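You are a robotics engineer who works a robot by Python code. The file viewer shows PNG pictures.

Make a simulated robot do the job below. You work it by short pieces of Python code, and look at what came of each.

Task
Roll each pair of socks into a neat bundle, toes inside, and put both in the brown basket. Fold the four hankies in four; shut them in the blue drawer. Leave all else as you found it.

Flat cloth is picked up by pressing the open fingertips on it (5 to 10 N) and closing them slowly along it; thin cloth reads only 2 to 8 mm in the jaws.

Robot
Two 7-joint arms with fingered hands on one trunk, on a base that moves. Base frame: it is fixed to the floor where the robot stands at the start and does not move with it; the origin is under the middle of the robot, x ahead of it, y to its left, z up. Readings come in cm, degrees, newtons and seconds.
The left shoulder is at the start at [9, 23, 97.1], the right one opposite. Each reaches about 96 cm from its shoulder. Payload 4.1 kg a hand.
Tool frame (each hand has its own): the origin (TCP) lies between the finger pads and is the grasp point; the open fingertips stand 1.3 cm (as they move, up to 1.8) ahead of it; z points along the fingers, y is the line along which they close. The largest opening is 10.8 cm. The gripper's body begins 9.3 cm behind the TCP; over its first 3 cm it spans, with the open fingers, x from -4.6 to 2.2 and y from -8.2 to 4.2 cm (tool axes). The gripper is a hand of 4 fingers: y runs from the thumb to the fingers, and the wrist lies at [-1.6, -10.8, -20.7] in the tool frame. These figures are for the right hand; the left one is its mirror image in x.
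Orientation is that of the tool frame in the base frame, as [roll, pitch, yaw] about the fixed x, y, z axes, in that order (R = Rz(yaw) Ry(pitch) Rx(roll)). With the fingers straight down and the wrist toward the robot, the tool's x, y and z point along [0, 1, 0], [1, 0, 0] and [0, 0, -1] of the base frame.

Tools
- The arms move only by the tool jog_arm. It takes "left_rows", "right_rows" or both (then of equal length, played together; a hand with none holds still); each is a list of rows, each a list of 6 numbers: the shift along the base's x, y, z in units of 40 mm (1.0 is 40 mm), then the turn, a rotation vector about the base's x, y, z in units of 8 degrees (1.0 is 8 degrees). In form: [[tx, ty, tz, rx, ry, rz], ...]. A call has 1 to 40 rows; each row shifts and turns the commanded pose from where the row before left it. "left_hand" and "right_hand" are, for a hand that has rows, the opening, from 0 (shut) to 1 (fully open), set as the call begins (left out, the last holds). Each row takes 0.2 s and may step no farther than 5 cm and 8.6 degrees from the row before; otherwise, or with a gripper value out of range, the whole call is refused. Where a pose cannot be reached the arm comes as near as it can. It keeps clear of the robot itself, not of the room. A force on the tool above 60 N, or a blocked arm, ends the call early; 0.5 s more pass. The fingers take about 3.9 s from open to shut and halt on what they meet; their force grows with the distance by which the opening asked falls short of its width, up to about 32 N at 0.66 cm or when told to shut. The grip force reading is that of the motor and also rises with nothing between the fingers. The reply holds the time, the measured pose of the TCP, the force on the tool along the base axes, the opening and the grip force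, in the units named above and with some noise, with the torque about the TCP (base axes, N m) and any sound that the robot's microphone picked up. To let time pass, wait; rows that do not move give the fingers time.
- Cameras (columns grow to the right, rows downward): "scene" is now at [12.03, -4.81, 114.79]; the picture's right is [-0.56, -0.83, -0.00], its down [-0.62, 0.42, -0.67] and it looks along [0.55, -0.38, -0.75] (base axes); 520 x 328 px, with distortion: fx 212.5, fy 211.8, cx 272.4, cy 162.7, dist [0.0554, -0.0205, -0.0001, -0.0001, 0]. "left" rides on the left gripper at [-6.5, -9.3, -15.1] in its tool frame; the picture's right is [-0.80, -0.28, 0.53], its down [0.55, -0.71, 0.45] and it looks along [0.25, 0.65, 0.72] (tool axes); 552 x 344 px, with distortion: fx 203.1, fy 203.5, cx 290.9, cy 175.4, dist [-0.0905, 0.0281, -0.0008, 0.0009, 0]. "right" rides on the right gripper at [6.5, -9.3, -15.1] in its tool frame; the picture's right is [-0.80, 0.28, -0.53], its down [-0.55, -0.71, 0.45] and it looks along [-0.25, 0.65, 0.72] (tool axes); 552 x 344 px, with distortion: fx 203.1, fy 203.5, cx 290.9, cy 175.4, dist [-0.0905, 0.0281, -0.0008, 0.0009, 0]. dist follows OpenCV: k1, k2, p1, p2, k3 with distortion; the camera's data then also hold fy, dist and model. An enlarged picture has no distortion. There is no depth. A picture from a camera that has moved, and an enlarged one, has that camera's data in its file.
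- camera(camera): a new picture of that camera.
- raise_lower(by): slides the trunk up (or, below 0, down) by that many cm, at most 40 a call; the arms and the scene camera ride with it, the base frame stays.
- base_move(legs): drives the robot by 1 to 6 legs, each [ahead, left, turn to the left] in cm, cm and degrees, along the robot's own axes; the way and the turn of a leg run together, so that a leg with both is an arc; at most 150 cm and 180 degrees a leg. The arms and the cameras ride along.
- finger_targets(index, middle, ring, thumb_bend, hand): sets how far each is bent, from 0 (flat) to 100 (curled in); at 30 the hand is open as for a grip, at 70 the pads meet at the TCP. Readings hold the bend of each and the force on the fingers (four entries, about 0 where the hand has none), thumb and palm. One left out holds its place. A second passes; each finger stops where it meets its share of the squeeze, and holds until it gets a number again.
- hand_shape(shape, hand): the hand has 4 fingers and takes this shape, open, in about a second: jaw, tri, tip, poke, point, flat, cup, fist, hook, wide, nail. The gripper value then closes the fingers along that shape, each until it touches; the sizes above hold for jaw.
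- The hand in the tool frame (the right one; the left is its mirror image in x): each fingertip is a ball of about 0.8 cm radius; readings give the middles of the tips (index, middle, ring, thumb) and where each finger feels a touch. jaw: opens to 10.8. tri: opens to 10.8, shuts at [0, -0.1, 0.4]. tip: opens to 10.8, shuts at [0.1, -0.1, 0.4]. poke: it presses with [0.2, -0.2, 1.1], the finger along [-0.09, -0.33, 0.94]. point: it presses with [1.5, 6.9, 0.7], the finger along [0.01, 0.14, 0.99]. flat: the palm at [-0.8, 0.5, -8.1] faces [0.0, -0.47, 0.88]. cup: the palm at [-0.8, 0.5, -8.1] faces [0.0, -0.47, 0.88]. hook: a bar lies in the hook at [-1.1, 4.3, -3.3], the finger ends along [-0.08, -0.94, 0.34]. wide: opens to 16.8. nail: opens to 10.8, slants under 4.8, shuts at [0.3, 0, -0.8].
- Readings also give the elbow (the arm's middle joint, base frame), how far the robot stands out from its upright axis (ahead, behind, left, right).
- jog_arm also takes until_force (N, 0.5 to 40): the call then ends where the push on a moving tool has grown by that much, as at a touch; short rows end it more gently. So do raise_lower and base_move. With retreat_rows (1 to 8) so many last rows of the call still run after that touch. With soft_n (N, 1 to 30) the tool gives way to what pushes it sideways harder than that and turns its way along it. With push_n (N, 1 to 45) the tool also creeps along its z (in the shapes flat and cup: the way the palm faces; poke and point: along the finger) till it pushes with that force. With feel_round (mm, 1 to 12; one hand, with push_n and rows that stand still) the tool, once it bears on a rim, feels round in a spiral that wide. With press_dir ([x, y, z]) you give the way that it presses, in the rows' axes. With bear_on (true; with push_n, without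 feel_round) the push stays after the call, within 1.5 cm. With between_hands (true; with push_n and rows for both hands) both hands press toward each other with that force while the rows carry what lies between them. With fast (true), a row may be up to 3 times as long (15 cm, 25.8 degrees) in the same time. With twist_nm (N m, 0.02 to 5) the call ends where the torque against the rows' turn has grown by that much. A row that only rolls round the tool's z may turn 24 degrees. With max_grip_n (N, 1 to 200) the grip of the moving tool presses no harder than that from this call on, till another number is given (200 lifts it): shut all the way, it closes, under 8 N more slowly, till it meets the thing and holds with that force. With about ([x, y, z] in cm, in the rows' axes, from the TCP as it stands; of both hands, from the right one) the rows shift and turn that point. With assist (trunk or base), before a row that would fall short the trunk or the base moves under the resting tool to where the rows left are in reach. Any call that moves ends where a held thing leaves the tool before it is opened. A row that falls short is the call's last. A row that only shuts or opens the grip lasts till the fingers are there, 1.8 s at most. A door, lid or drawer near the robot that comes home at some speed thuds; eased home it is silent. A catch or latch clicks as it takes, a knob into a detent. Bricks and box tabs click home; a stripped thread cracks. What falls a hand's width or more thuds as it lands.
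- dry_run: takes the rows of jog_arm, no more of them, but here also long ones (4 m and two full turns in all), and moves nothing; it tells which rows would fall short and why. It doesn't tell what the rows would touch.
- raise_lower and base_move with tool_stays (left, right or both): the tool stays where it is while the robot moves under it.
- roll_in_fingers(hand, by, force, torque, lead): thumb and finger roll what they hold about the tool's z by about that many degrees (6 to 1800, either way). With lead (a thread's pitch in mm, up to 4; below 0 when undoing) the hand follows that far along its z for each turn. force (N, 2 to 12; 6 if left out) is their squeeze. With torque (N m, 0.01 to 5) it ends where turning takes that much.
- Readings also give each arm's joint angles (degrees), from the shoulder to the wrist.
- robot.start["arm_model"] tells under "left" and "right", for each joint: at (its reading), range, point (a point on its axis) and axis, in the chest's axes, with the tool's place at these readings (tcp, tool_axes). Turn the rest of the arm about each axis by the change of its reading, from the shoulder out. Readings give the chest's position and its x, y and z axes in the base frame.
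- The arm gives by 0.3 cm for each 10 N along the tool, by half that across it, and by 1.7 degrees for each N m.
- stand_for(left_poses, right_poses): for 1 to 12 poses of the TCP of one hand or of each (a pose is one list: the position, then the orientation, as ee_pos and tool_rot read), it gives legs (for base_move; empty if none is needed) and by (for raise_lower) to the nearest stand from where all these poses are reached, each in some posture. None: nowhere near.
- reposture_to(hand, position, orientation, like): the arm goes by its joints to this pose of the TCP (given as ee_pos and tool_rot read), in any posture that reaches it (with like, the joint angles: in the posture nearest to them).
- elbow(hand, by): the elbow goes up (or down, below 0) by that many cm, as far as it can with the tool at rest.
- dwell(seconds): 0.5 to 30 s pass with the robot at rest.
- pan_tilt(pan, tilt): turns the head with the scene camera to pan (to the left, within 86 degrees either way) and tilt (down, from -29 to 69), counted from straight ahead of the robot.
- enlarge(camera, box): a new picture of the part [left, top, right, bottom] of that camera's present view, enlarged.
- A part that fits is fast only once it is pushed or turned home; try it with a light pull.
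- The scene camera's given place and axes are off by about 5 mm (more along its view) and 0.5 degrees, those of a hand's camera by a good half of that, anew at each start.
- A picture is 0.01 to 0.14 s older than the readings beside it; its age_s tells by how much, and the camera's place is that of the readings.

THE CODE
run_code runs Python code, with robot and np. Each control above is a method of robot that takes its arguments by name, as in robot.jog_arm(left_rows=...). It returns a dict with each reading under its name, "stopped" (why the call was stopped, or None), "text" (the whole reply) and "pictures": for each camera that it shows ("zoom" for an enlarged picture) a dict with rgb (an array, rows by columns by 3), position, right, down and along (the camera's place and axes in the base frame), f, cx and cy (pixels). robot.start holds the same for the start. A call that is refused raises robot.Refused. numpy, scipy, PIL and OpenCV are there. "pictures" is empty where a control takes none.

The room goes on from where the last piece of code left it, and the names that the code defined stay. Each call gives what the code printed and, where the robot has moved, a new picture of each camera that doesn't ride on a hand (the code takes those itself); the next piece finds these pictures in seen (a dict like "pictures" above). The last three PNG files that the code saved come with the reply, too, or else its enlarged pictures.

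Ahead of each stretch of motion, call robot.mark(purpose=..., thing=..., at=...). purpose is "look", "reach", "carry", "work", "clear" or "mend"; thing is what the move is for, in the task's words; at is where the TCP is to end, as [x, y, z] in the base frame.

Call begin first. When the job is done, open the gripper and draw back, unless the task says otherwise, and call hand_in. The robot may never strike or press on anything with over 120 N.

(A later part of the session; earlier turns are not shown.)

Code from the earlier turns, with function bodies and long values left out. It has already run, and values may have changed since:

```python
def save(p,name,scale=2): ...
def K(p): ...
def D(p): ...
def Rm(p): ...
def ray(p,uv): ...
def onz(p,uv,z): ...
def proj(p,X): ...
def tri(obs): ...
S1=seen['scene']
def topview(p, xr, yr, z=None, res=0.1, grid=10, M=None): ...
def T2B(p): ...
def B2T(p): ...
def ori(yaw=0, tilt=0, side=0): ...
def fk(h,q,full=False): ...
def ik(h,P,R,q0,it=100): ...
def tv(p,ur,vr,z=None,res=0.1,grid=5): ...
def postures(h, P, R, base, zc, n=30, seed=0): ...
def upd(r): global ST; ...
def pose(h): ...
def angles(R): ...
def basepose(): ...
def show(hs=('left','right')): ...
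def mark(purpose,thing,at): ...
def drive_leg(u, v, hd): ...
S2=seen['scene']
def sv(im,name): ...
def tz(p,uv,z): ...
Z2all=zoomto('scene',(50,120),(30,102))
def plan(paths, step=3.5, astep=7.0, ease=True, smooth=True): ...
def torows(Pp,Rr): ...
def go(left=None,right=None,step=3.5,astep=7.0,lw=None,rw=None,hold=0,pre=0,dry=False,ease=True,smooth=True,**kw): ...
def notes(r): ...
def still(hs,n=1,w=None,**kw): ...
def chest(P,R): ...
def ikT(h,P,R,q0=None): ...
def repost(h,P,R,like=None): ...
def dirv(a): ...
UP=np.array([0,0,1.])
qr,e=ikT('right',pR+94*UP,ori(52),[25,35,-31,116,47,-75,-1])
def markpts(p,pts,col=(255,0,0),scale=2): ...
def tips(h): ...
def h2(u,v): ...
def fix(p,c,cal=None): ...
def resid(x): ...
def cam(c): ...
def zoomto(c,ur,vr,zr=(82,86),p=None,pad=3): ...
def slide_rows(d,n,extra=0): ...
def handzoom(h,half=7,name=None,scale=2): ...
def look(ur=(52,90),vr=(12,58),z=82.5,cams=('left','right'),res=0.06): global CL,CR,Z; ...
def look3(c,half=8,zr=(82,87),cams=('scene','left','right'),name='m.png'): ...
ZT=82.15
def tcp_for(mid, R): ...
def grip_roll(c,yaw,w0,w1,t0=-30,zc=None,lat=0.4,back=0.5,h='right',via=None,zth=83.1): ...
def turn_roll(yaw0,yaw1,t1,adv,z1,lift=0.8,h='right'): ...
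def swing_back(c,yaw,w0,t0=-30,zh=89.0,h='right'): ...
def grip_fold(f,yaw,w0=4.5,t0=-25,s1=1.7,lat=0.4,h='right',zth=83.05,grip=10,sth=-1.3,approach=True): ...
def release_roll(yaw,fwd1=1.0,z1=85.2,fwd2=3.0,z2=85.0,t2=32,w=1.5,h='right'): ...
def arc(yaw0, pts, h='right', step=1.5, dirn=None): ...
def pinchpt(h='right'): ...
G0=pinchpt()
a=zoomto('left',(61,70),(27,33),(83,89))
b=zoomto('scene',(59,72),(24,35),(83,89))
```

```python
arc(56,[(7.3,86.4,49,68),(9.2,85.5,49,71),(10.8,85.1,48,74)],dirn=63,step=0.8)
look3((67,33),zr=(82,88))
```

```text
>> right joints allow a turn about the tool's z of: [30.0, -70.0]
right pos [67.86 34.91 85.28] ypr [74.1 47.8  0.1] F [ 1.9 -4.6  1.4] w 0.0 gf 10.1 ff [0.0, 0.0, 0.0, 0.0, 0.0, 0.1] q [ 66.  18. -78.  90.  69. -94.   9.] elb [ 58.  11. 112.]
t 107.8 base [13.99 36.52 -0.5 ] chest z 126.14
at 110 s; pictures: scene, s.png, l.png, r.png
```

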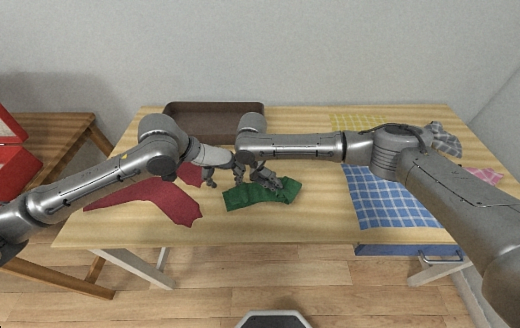

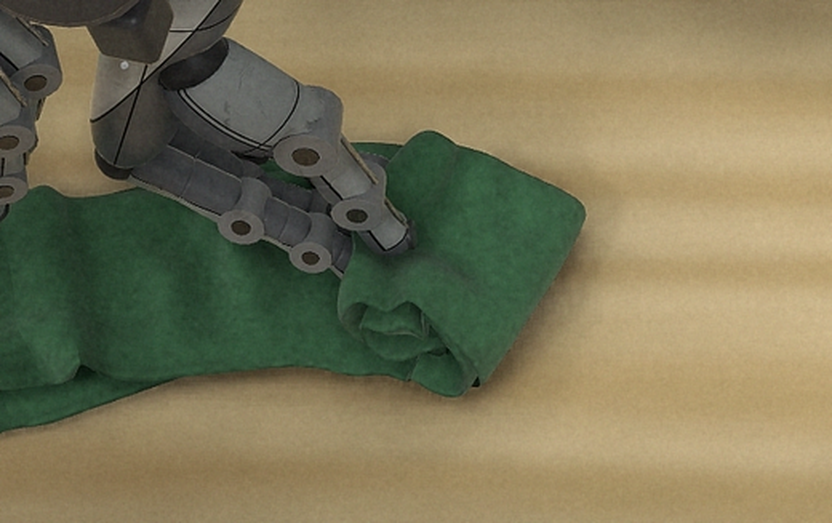

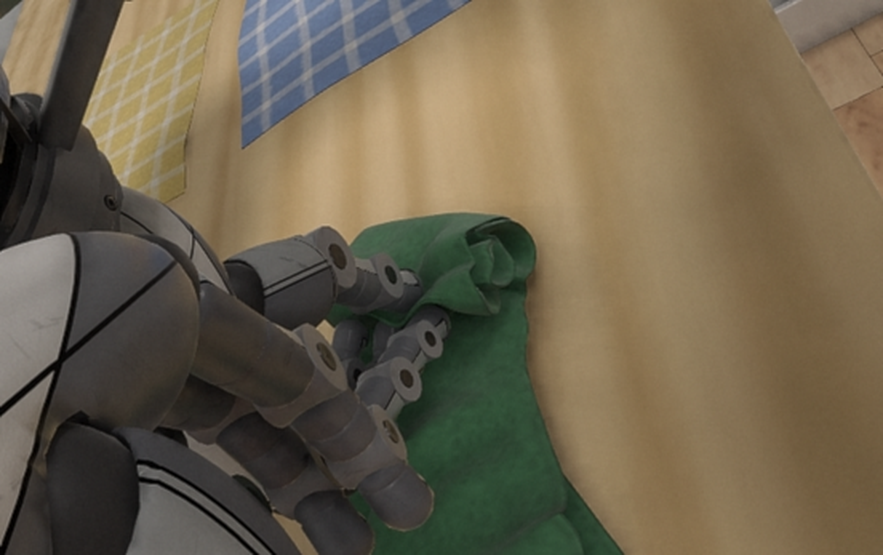

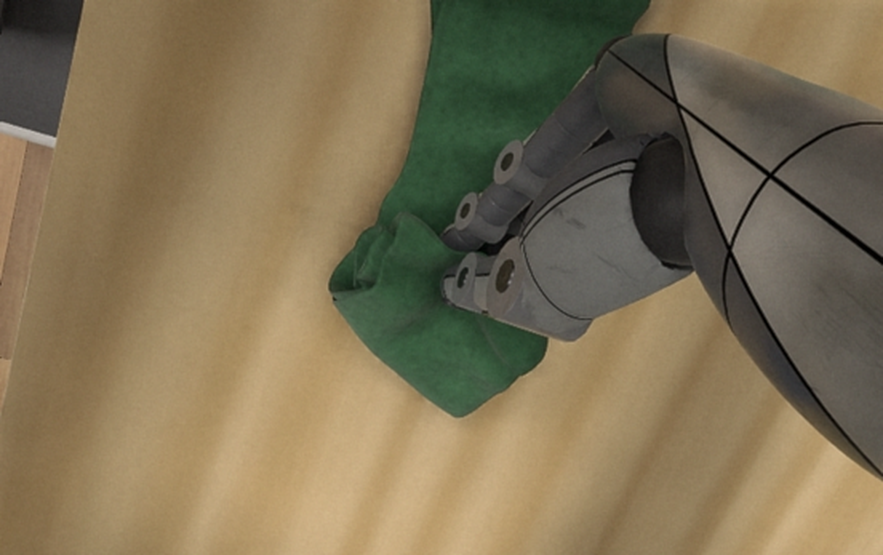

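```python
P,_=pose('right'); Pz=P.copy(); Pz[2]=0; d=dirv(74)
go(right=[(Pz+2.2*d+85.7*UP,ori(74,44))],left=[((64,56,93),ori(-74))],rw=1.4,step=1.0,pre=3)
c=np.array([66.8,31.0,0])
go(right=[(Pz+3*d+88.5*UP,ori(74,36)),((Pz+c)/2+90.5*UP,ori(72,5)),(c-0.5*d+90*UP,ori(70,-28))],left=[((64,60,93),ori(-74)),((64,64,93),ori(-74)),((64,68,93),ori(-74))],rw=4.5,step=2.5,astep=8)
show()
look3((68,33))
sv(tv(ZS,(57,79),(22,44),z=83.5,res=0.03,grid=2),'s.png')
```

```text
>> left joints allow a turn about the tool's z of: [130.0, -90.0]
  >> right joints allow a turn about the tool's z of: [60.0, -70.0]
  >> left joints allow a turn about the tool's z of: [180.0, -120.0]
  >> right joints allow a turn about the tool's z of: [110.0, -280.0]
left pos [64.03 67.94 92.94] ypr [-74.3   0.2   0.4] F [ 0.  -2.  -1.3] w 5.18 gf 0.0 ff [0.0, 0.1, 0.0, 0.1, 0.0, 0.1] q [ 20.  74. -28. 123.  92. -59. -33.] elb [ 33.  96. 116.]
right pos [66.62 30.5  90.  ] ypr [ 69.8 -28.2   0.2] F [3.6 0.9 0.5] w 4.21 gf 0.0 ff [0.0, 0.1, 0.1, 0.0, 0.0, 0.0] q [ 28.  51. -52. 122.  64. -27. -12.] elb [ 39. -14. 105.]
t 117.5 base [13.99 36.52 -0.5 ] chest z 126.15
at 117 s; pictures: scene, l.png, r.png, s.png
```

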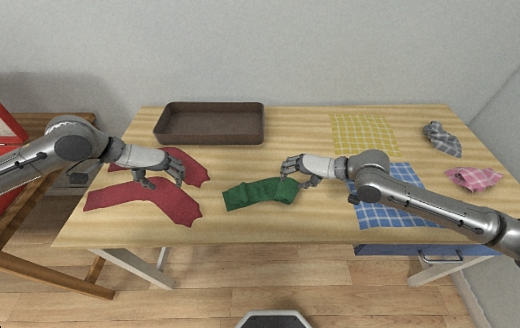

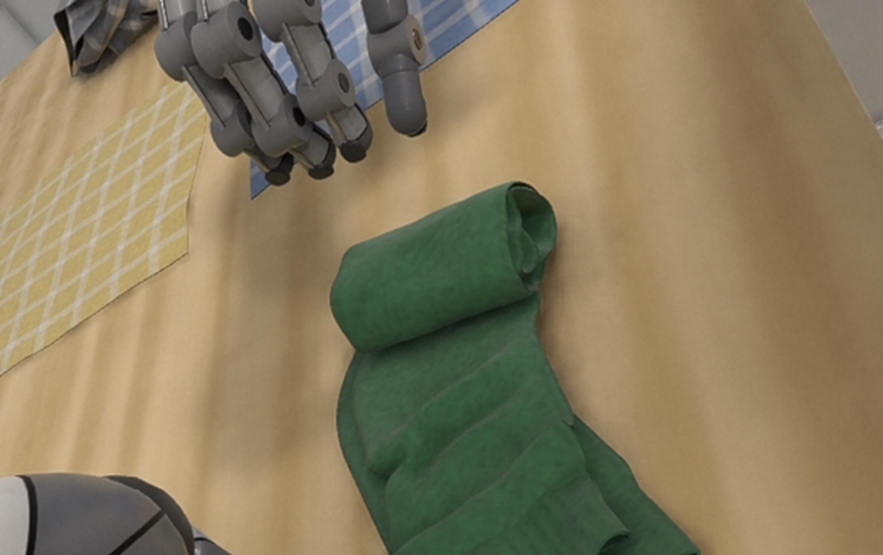

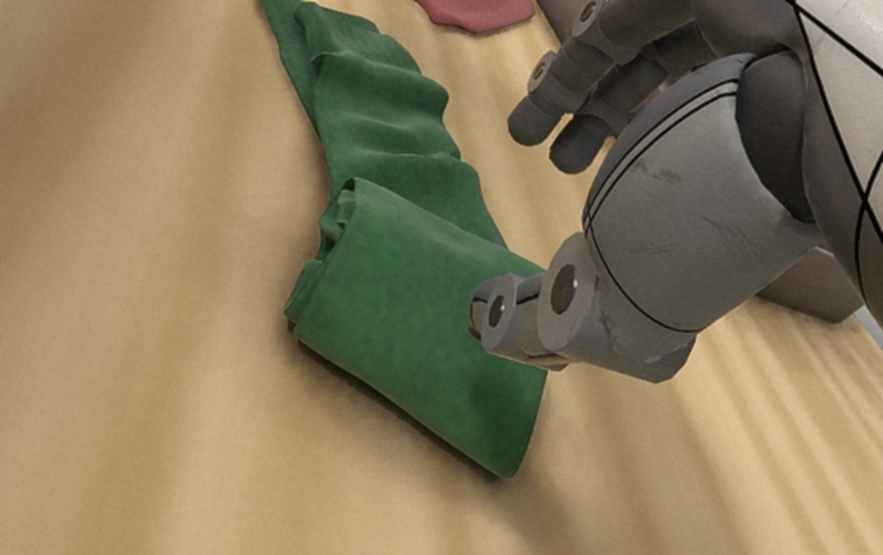

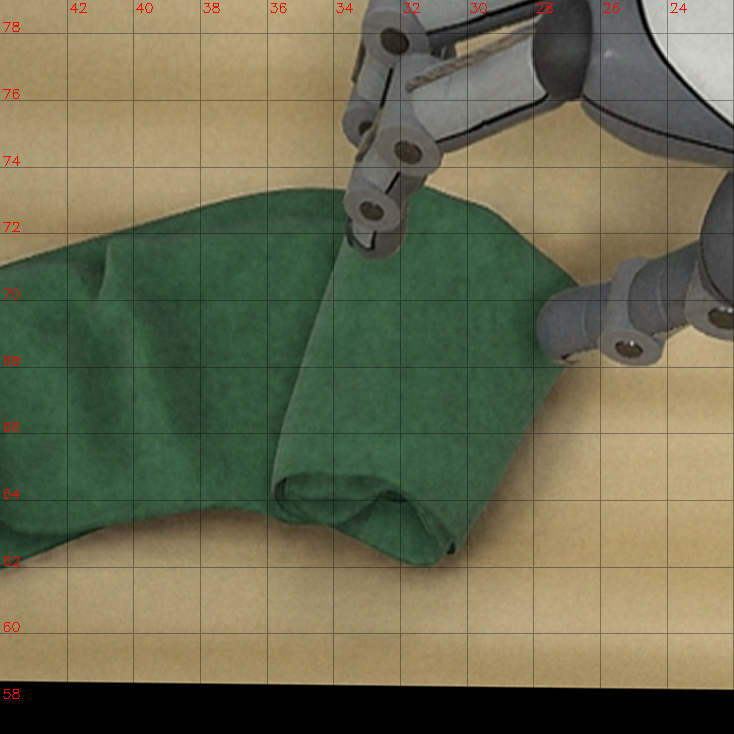

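```python
mark('work','green socks: roll',(67.4,40.3,85.6))
grip_fold((66.2,28.3),66,w0=4.2,t0=-33,s1=1.3,sth=-1.2)
G0=pinchpt()
arc(66,[(1.0,86.5,-5,72),(3.8,89.0,25,80),(7.0,88.8,46,88)],dirn=84)
look3((68,36),zr=(82,90))
```

```text
>> right joints allow a turn about the tool's z of: [80.0, 0.0]
right pos [66.31 29.54 84.04] ypr [ 66.2 -32.7  -0.4] F [ 4.  -1.7  4.3] w 0.0 gf 9.9 ff [0.1, 0.1, 0.0, 0.1, 1.0, 0.1] q [ 22.  50. -55. 116.  64. -17. -20.] elb [ 36. -14. 103.]
t 121.6 base [13.99 36.52 -0.5 ] chest z 126.15
[[0.86, 0.83, 0.54], [-0.96, 0.82, 0.59], [-2.84, 0.07, 0.08], [-0.03, -1.1, 0.49]]
  >> right joints allow a turn about the tool's z of: [130.0, -80.0]
right pos [67.12 36.97 88.85] ypr [87.7 46.2 -0.1] F [ 1.8 -1.4  0.9] w 0.0 gf 10.2 ff [0.0, 0.0, 0.0, 0.0, 0.0, 0.1] q [ 70.  18. -78.  96.  70. -95.   2.] elb [ 59.  11. 115.]
t 124.9 base [13.99 36.52 -0.5 ] chest z 126.15
at 125 s; pictures: scene, s.png, l.png, r.png
```

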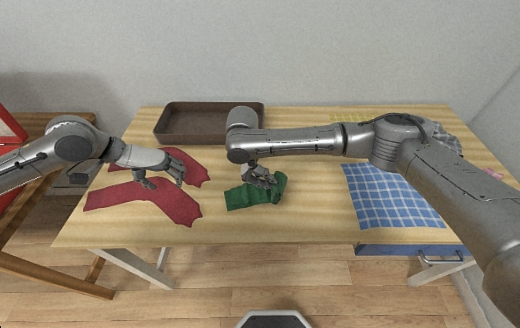

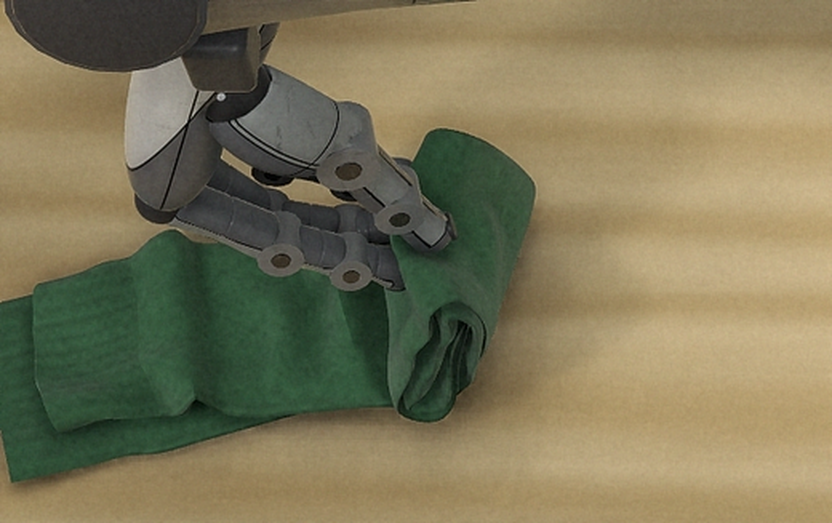

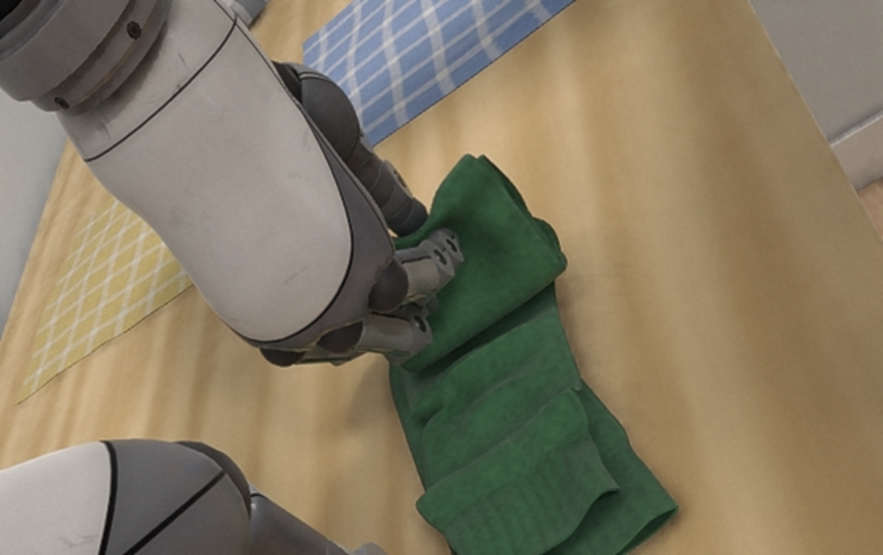

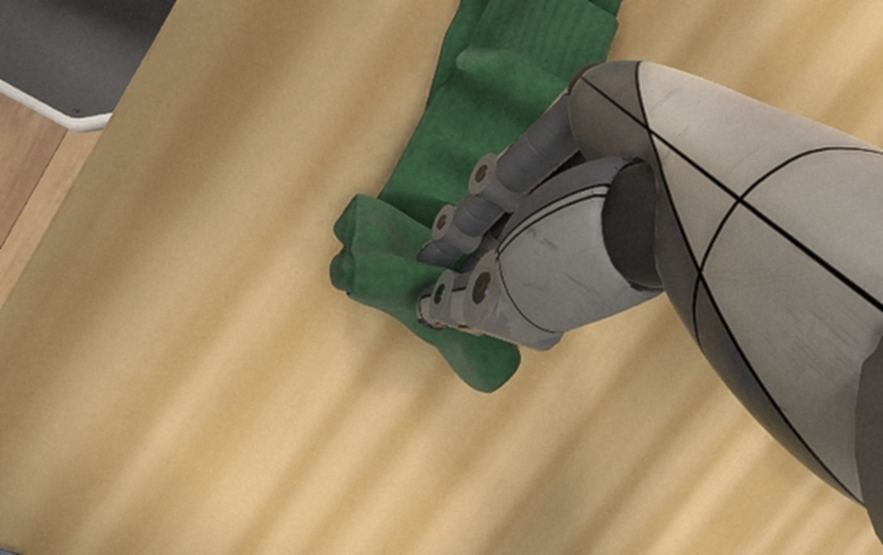

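```python
arc(66,[(8.0,87.7,47,91),(10.0,86.4,47,95),(11.3,85.5,46,98)],dirn=85.5,step=0.8)
look3((68,39),zr=(82,88))
```

```text
>> right joints allow a turn about the tool's z of: [120.0, -60.0]
right pos [67.24 41.27 85.64] ypr [98.2 45.7  0.4] F [ 2.2 -0.9  1. ] w 0.0 gf 10.3 ff [0.1, 0.0, 0.1, 0.0, 0.0, 0.0] q [ 70.  11. -81.  89.  68. -91.  -7.] elb [ 58.  16. 113.]
t 127.3 base [13.99 36.52 -0.5 ] chest z 126.15
at 127 s; pictures: scene, s.png, l.png, r.png
```

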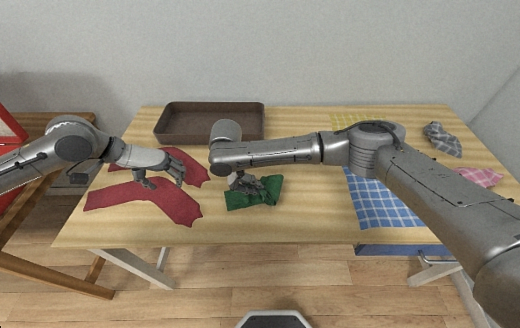

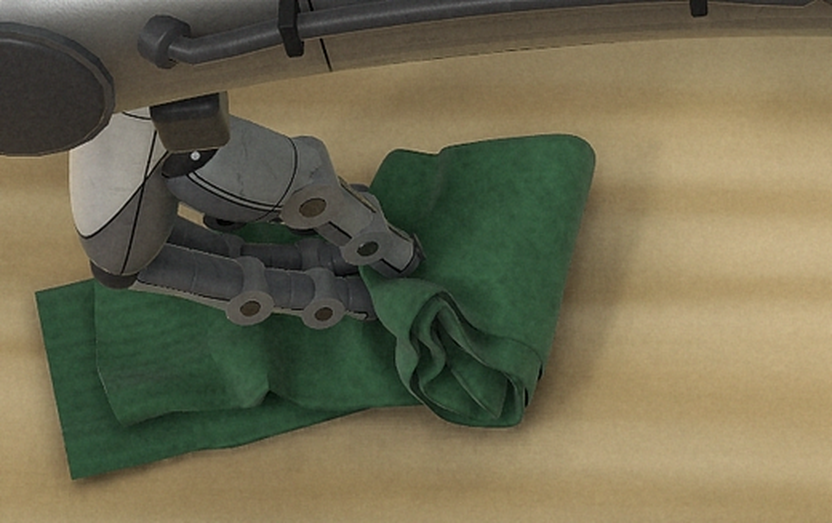

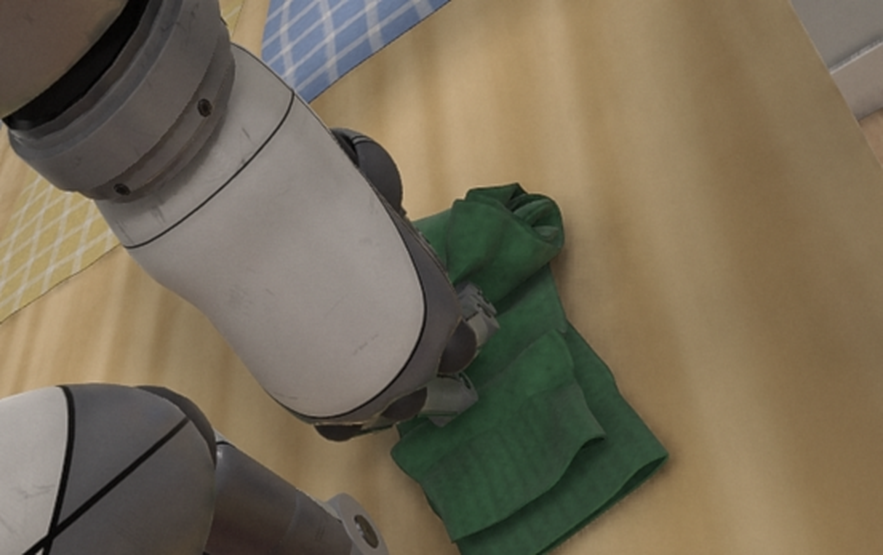

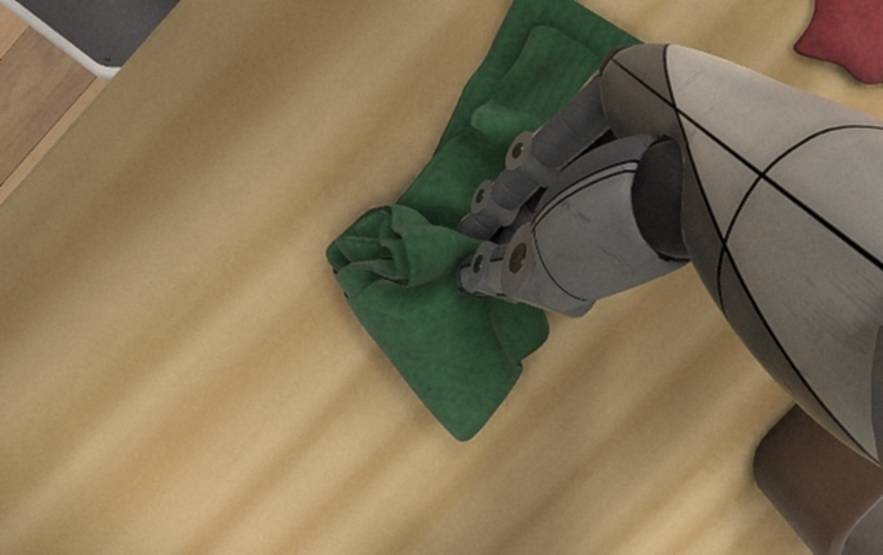

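```python
def let_go(c,yaw_next,w0=4.5,t0=-30,zh=90.5,fwd=2.4,h='right',dz=0.2):
    P,R_=pose(h); a=angles(R_); Pz=P.copy(); Pz[2]=0; d=dirv(a[0]); k='rw' if h=='right' else 'lw'; c=np.array([c[0],c[1],0.])
    go(**{h:[(Pz+fwd*d+(P[2]+dz)*UP,ori(a[0],a[1]-4))],k:1.4},step=0.8,pre=3)
    go(**{h:[(Pz+(fwd+0.8)*d+(P[2]+3.3)*UP,ori(a[0],a[1]-12)),((Pz+c)/2+(zh+0.7)*UP,ori((a[0]+yaw_next)/2,5)),(c-0.5*dirv(yaw_next)+zh*UP,ori(yaw_next,t0))],k:w0},step=2.5,astep=8)
    show([h])
let_go((67.5,36.5),90)
look3((68,40))
sv(tv(ZS,(57,79),(28,56),z=83.5,res=0.03,grid=2),'s.png')
```

```text
>> right joints allow a turn about the tool's z of: [120.0, -60.0]
  >> right joints allow a turn about the tool's z of: [140.0, -170.0]
right pos [67.51 35.98 90.49] ypr [ 90.1 -30.2  -0.3] F [1.2 0.5 0.9] w 4.27 gf 0.0 ff [0.0, 0.0, 0.1, 0.0, 0.0, 0.0] q [ 34.  39. -43. 109.  97. -48. -48.] elb [ 44.  -8. 103.]
t 132.9 base [13.99 36.52 -0.5 ] chest z 126.15
at 133 s; pictures: scene, l.png, r.png, s.png
```

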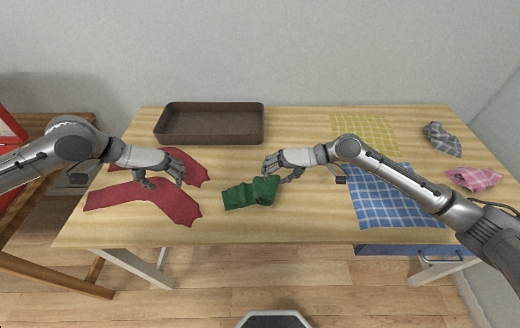

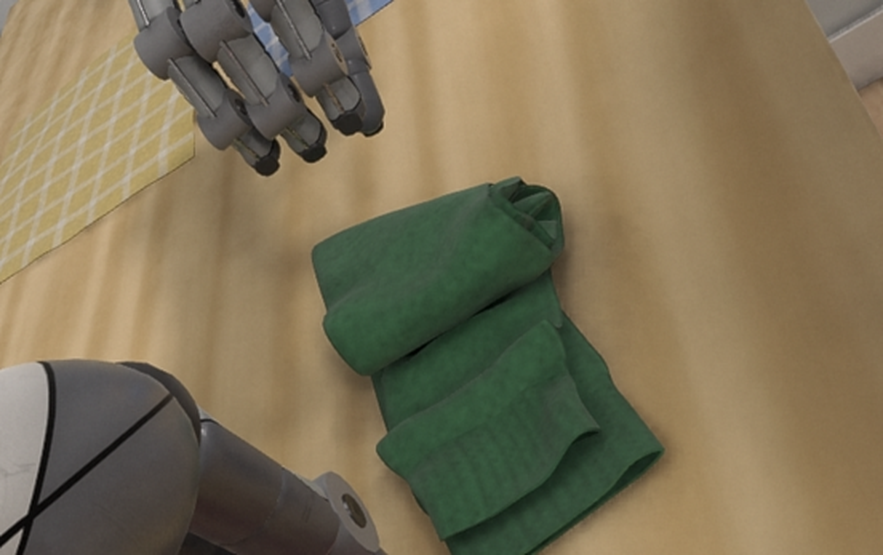

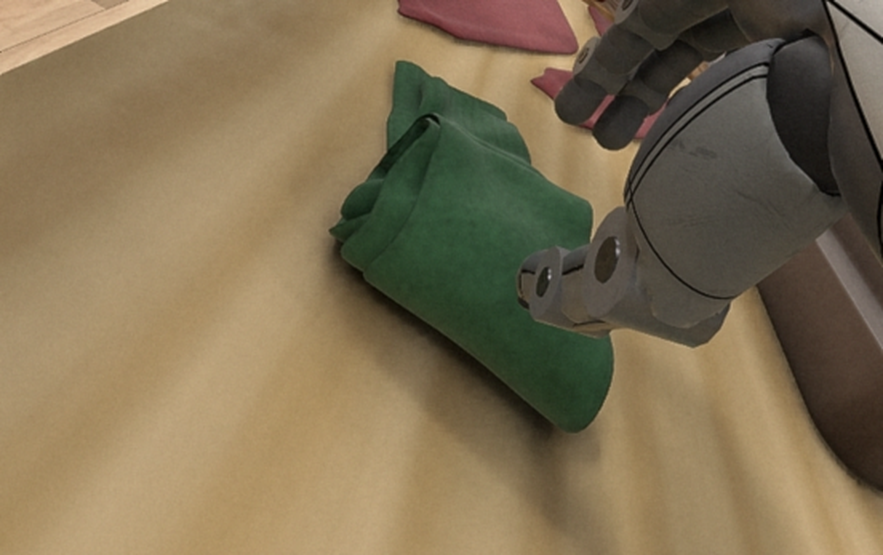

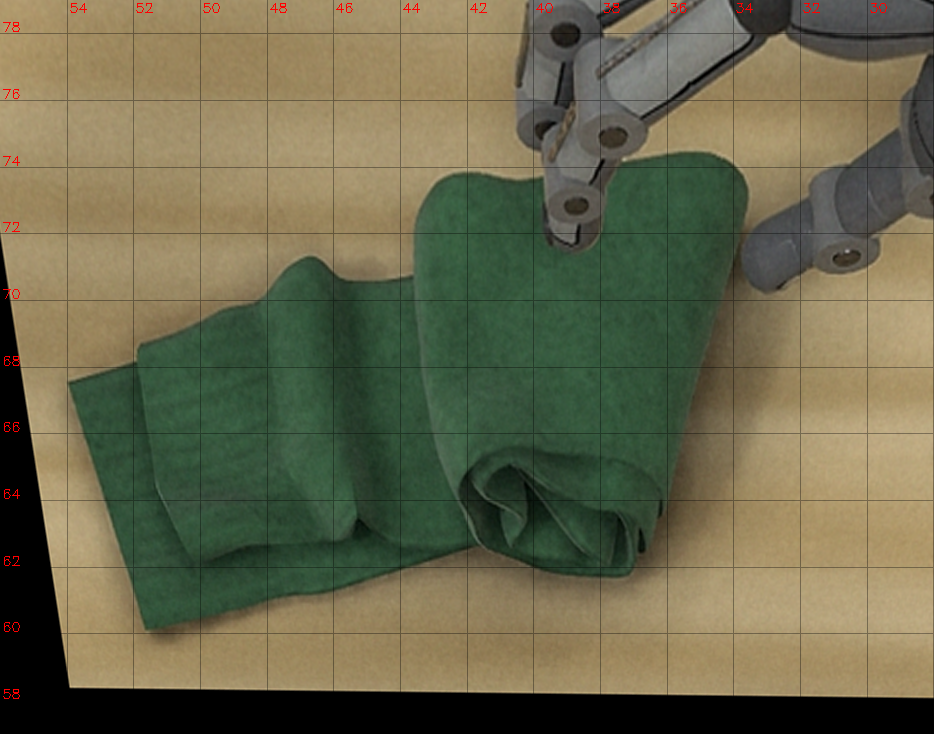

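```python
mark('work','green socks: roll',(65,48,86))
grip_fold((67.2,35.3),86,w0=5.3,t0=-33,s1=2.0,sth=-1.2)
G0=pinchpt()
arc(86,[(1.0,86.7,-5,92),(3.8,89.3,25,98),(7.0,89.2,45,104)],dirn=101)
look3((66,44),zr=(82,90))
```

```text
>> right joints allow a turn about the tool's z of: [110.0, -360.0]
right pos [66.95 37.21 84.21] ypr [ 86.2 -33.3  -0.1] F [ 1.6 -0.6  5.8] w 0.0 gf 10.2 ff [0.0, 0.0, 0.0, 0.1, 0.1, 0.0] q [ 28.  35. -44. 104.  96. -43. -55.] elb [41. -6. 99.]
t 137.1 base [13.99 36.52 -0.5 ] chest z 126.15
[[0.92, 0.75, 0.46], [-1.02, 0.98, 0.6], [-2.74, 0.39, 0.22], [0.01, -1.54, 0.41]]
  >> right joints allow a turn about the tool's z of: [120.0, -60.0]
right pos [65.56 44.53 89.04] ypr [103.6  45.2  -0.3] F [ 2.9 -0.7  2.8] w 0.0 gf 10.1 ff [0.0, 0.1, 0.1, 0.0, 0.0, 0.0] q [ 72.   9. -79.  92.  69. -94.  -8.] elb [ 59.  18. 115.]
t 140.3 base [13.99 36.52 -0.5 ] chest z 126.21
at 141 s; pictures: scene, s.png, l.png, r.png
```

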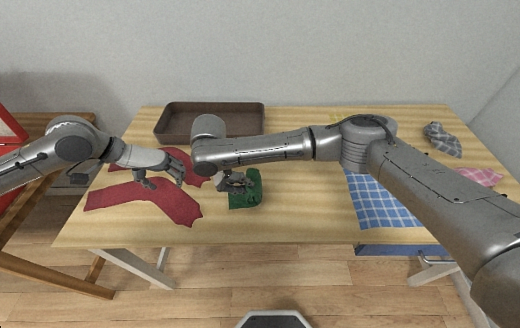

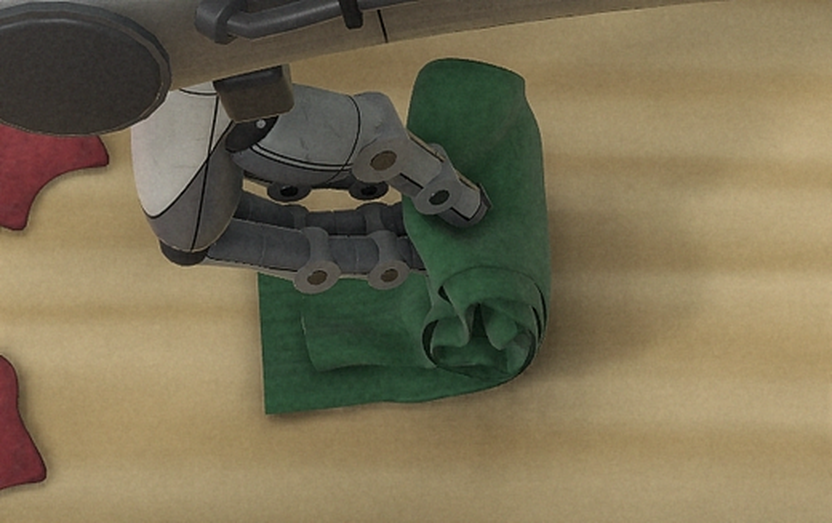

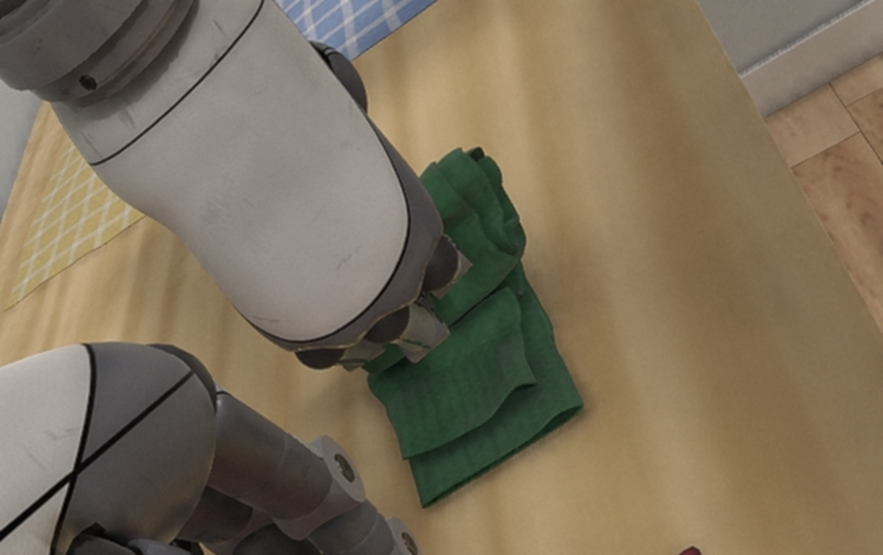

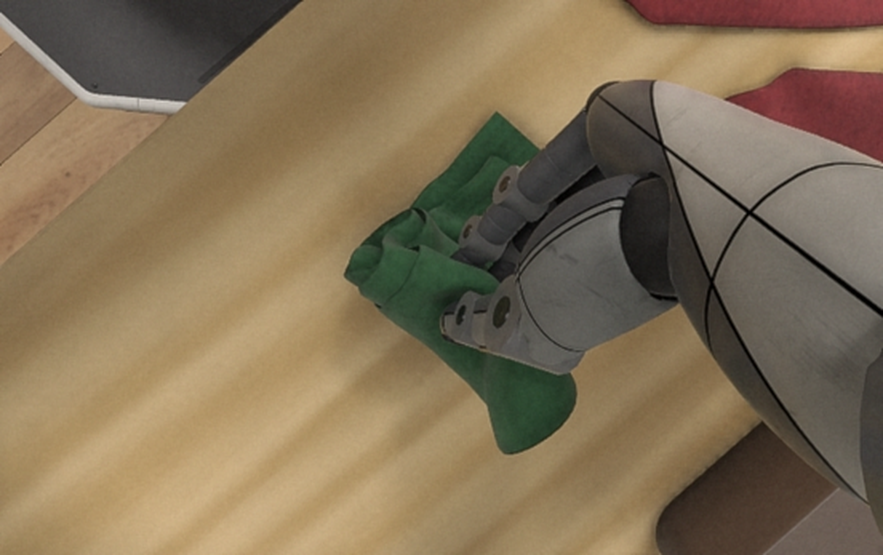

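```python
wp=[]
for s,z,t,y in [(8.0,88.0,46,104),(10.0,86.9,46,104),(11.5,86.0,45,104)]:
    Rr=ori(y,t); m=G0+s*dirv(99); m[2]=z; wp.append((tcp_for(m,Rr),Rr))
go(right=wp,left=[((64,70,93),ori(-74)),((64,73,93),ori(-74)),((64,75,93),ori(-74))],step=1.0); show()
look3((66,46),zr=(82,88))
```

```text
>> left joints allow a turn about the tool's z of: [160.0, -130.0]
  >> right joints allow a turn about the tool's z of: [110.0, -40.0]
left pos [64.01 75.03 93.07] ypr [-73.8   0.   -0.1] F [-0.7 -1.  -1. ] w 5.18 gf 0.1 ff [0.0, 0.1, 0.0, 0.0, 0.0, 0.1] q [ 16.  78. -23. 116. 102. -60. -46.] elb [ 30.  97. 119.]
right pos [65.02 48.97 86.22] ypr [104.3  45.1   0.1] F [ 4.  -1.9  2.1] w 0.0 gf 10.0 ff [0.1, 0.0, 0.1, 0.0, 0.0, 0.0] q [ 72.   1. -81.  82.  68. -91. -10.] elb [ 57.  23. 113.]
t 143.6 base [13.99 36.52 -0.5 ] chest z 126.21
at 144 s; pictures: scene, s.png, l.png, r.png
```

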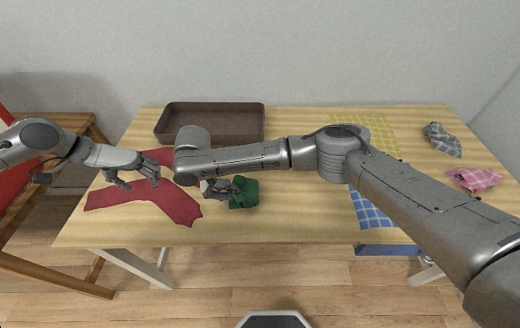

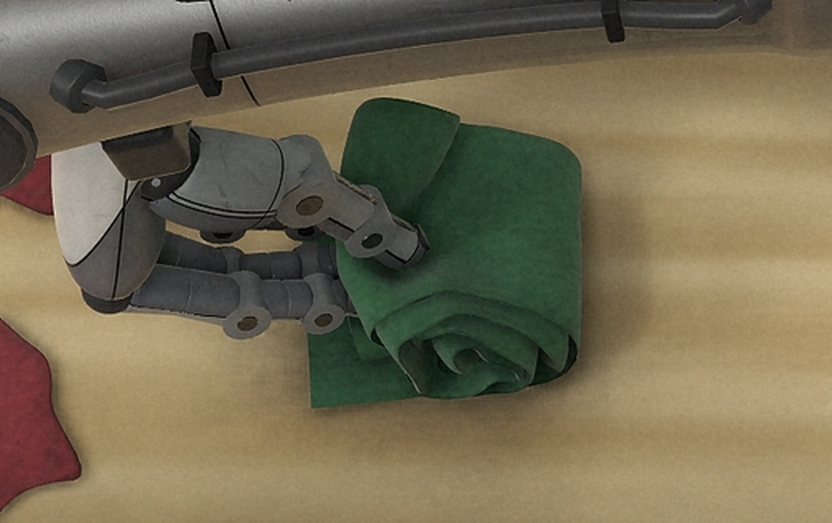

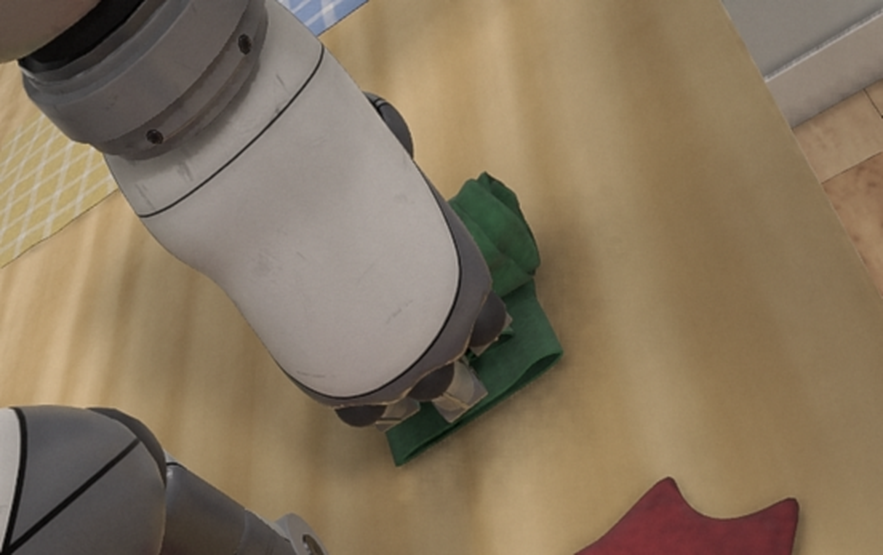

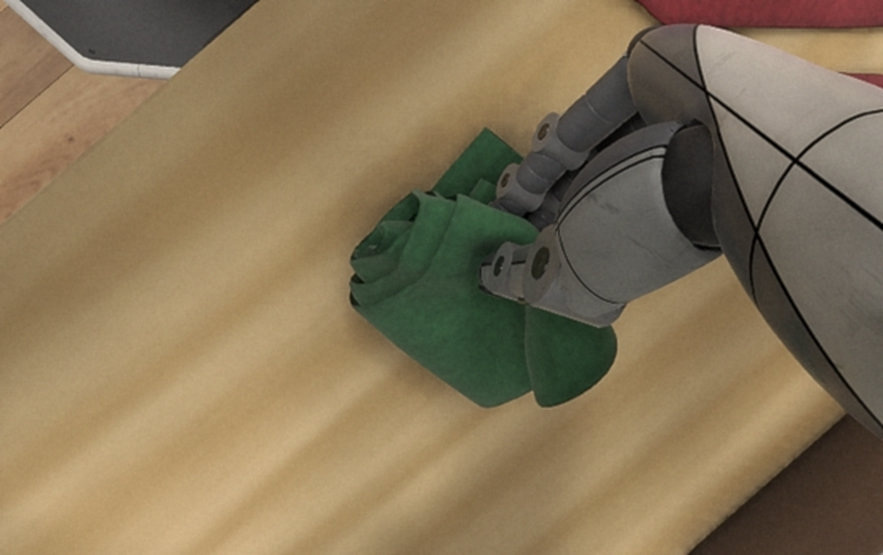

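```python
P,R_=pose('right'); Pz=P.copy(); Pz[2]=0; d=dirv(104)
mark('clear','green socks',(70,38,96))
go(right=[(Pz+2.6*d+(P[2]+0.2)*UP,ori(104,41))],rw=1.6,step=0.8,pre=3)
go(right=[(Pz+3.4*d+90*UP,ori(104,33)),((68,45,94),ori(90,15)),((75,22.8,93),ori(52,0))],rw=5.2,step=3.5,astep=8)
show()
look3((66,47))
sv(tv(ZS,(57,79),(36,58),z=84,res=0.03,grid=2),'r.png')
```

```text
>> right joints allow a turn about the tool's z of: [100.0, -40.0]
  >> right joints allow a turn about the tool's z of: [90.0, -190.0]
left pos [64.02 75.04 93.04] ypr [-73.8   0.   -0.1] F [-0.3 -0.2 -1.4] w 5.18 gf 0.0 ff [0.0, 0.0, 0.0, 0.0, 0.0, 0.1] q [ 16.  78. -23. 116. 103. -60. -46.] elb [ 30.  97. 119.]
right pos [74.97 22.78 92.96] ypr [52.2 -0.2  0. ] F [ 1.7 -0.8  0. ] w 5.1 gf 0.1 ff [0.1, 0.0, 0.1, 0.0, 0.0, 0.0] q [ 40.  48. -46. 115.  57. -64.  11.] elb [ 46. -11. 108.]
t 149.7 base [13.99 36.52 -0.5 ] chest z 126.19
at 150 s; pictures: scene, s.png, l.png, r.png
```

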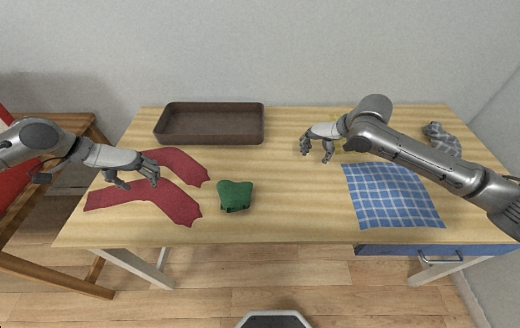

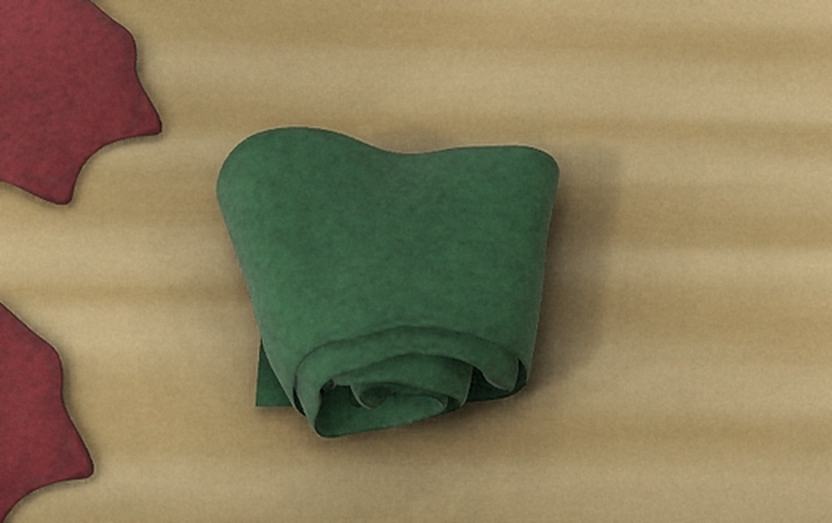

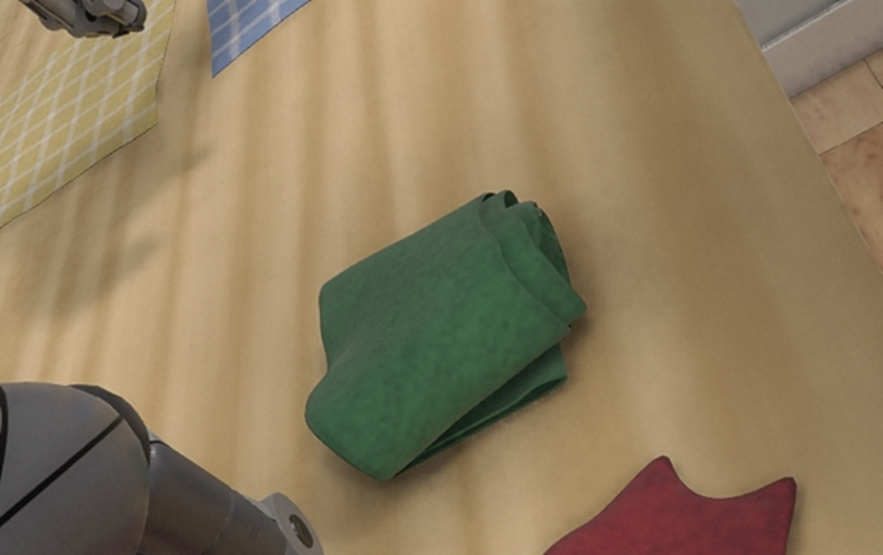

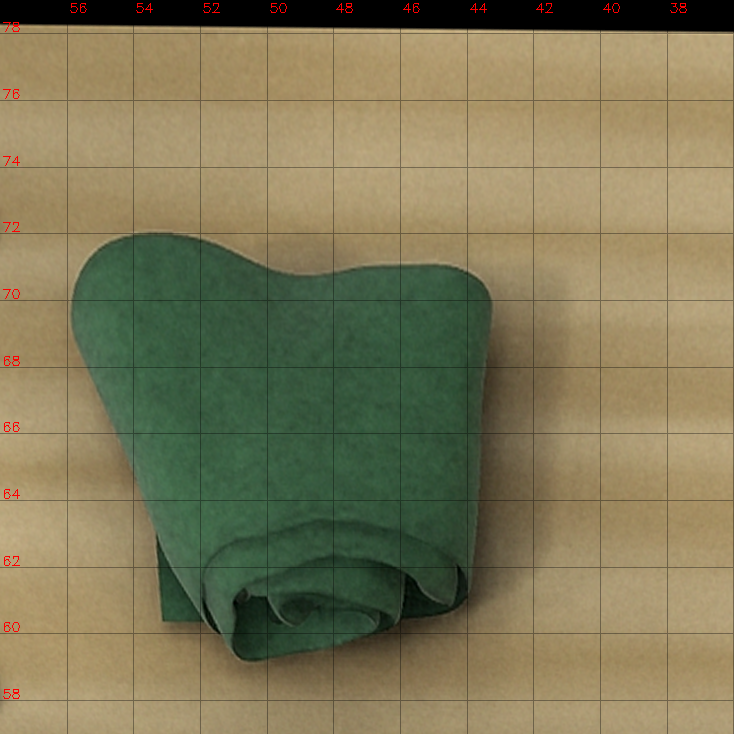

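```python
S1f=fix(S1,'scene'); S2f=fix(S2,'scene'); zf=fix(z,'scene'); Z2f=fix(Z2all,'scene')
X,e=tri([(zf,(184,58)),(Z2f,h2(240,101))]); print('side table corner',B2T(X),e)
X,e=tri([(zf,(91,79)),(Z2f,h2(47,305))]); print('red box corner',B2T(X),e)
save(S2,'a.png',2)
sv(tv(Z2f,(52,95),(56,104),z=82.5,res=0.05),'t.png')
print('basket',tz(Z2f,[h2(500,224),h2(890,224)],ZT))
for nm,a,b in [('basket rim',(395,96),h2(895,183))]:
    X,e=tri([(zf,a),(Z2f,b)]); print(nm,B2T(X),e)
```

```text
Traceback (most recent call last):
  File "code41", line 2, in <module>
    S1f=fix(S1,'scene'); S2f=fix(S2,'scene'); zf=fix(z,'scene'); Z2f=fix(Z2all,'scene')
                                                 ~~~^^^^^^^^^^^
  File "code12", line 21, in fix
    x=(cal or CAL)[c]; q=dict(p); M=Rm(p)
                         ~~~~^^^
TypeError: 'float' object is not iterable
at 150 s; pictures: none, as the robot has not moved
```

```python
S1f=fix(S1,'scene'); S2f=fix(S2,'scene'); Z2f=fix(Z2all,'scene')
def zz(u,v): # pixel in the first enlargement -> pixel in S1
    n=np.array([(u-292.4)/417.,(v-312.7)/417.,1]); X=np.array(S1['position'])+100*n@Rm(S1); return proj(S1,X)[0]
for nm,a,b in [('side table corner',zz(184,58),h2(240,101)),('red box',zz(91,79),h2(47,305)),('basket rim r',zz(390,97),h2(890,183)),('basket rim l',zz(222,60),h2(465,176))]:
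    X,e=tri([(S1f,a),(Z2f,b)]); print(nm,B2T(X),e)
save(S2,'a.png',2)
sv(tv(Z2f,(52,95),(56,104),z=82.5,res=0.05),'t.png')
print('basket',tz(Z2f,[h2(500,224),h2(890,224)],ZT), tz(Z2f,[h2(545,53),h2(890,53),h2(465,176),h2(903,170)],88.6))
```

```text
side table corner [118.52 124.87  77.78] [0.04, 0.04]
red box [ 83.68 125.01  79.39] [0.18, 0.18]
basket rim r [91.63 40.71 87.67] [0.39, 0.39]
basket rim l [92.32 83.05 88.06] [0.05, 0.05]
basket [[91.57 81.64 82.15]
 [91.06 41.23 82.15]] [[112.48  80.65  88.6 ]
 [111.99  41.46  88.6 ]
 [ 91.77  82.6   88.6 ]
 [ 92.1   39.68  88.6 ]]
at 150 s; pictures: a.png, t.png
```

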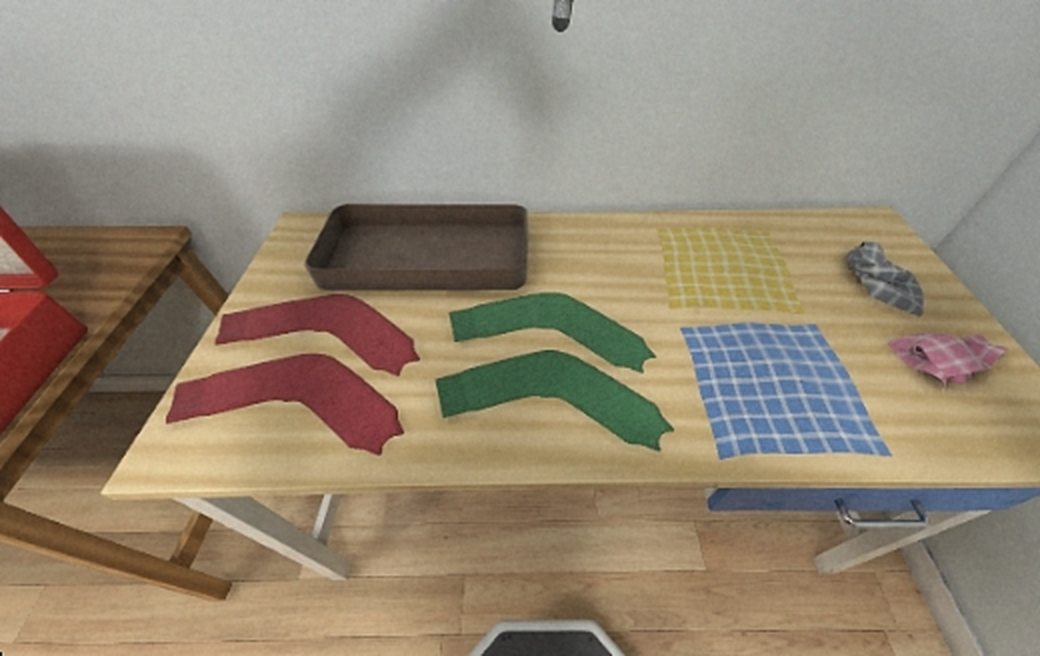

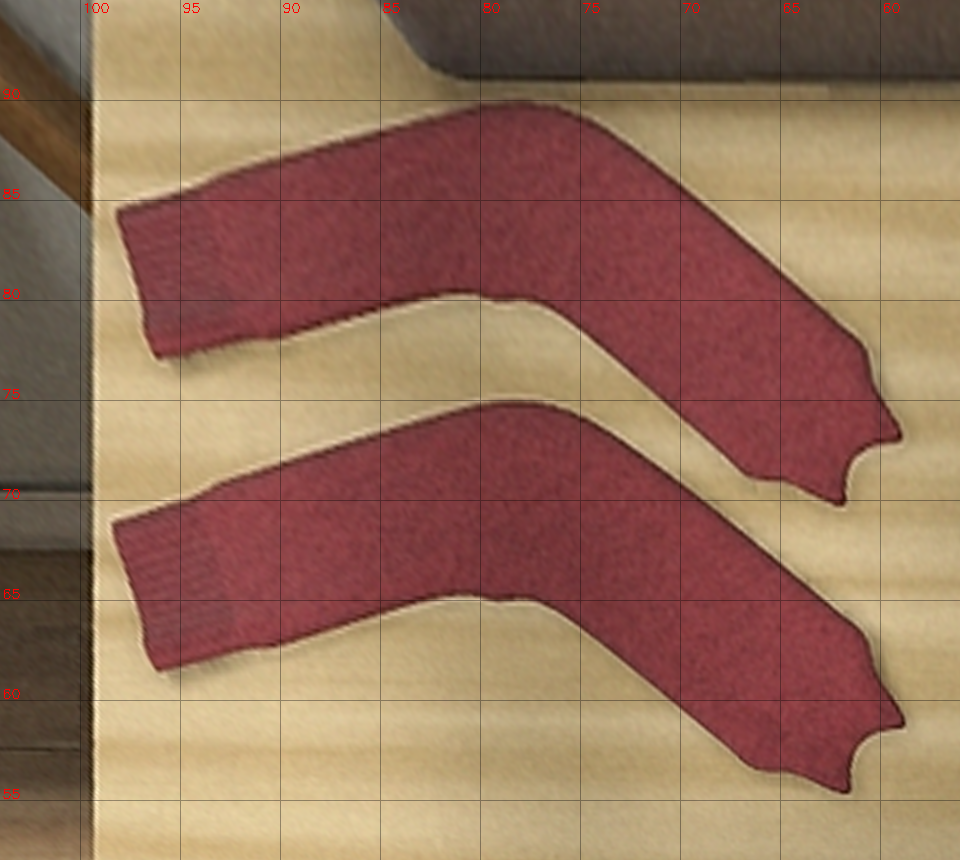

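```python
SH=77-basepose()[1]
pR=np.array([72.3,61.3,0])+1.4*dirv(52)+0.4*dirv(142); pL=np.array([80.8,97.2,0])+1.5*dirv(-74)+0.4*dirv(-164)
mark('reach','far red sock',pR+91*UP)
go(left=[(pL+[0,-SH,92],ori(-74))],right=[(pR+[0,-SH,92],ori(52))],lw=3.5,rw=3.5,step=4.5)
upd(robot.base_move(legs=[drive_leg(14,77,0)]))
show()
look(ur=(52,95),vr=(54,104))
```

```text
>> left joints allow a turn about the tool's z of: [150.0, -180.0]
  >> right joints allow a turn about the tool's z of: [80.0, -200.0]
left pos [80.52 96.06 92.01] ypr [-73.1  -0.1   0.2] F [-0.8 -0.4 -0.6] w 3.43 gf 0.2 ff [0.0, 0.0, 0.0, 0.0, 0.1, 0.1] q [ 46.  47. -41.  95.  83. -67. -31.] elb [ 48. 124. 111.]
right pos [73.05 63.   91.99] ypr [52.7  0.   0. ] F [3.4 0.7 0.4] w 3.43 gf 0.0 ff [0.1, 0.0, 0.0, 0.0, 0.0, 0.1] q [ 37.  49. -46. 119.  54. -64.  13.] elb [ 45.  28. 108.]
t 155.0 base [14.06 76.36  0.5 ] chest z 126.19
at 155 s; pictures: scene, z.png, h.png, t.png
```

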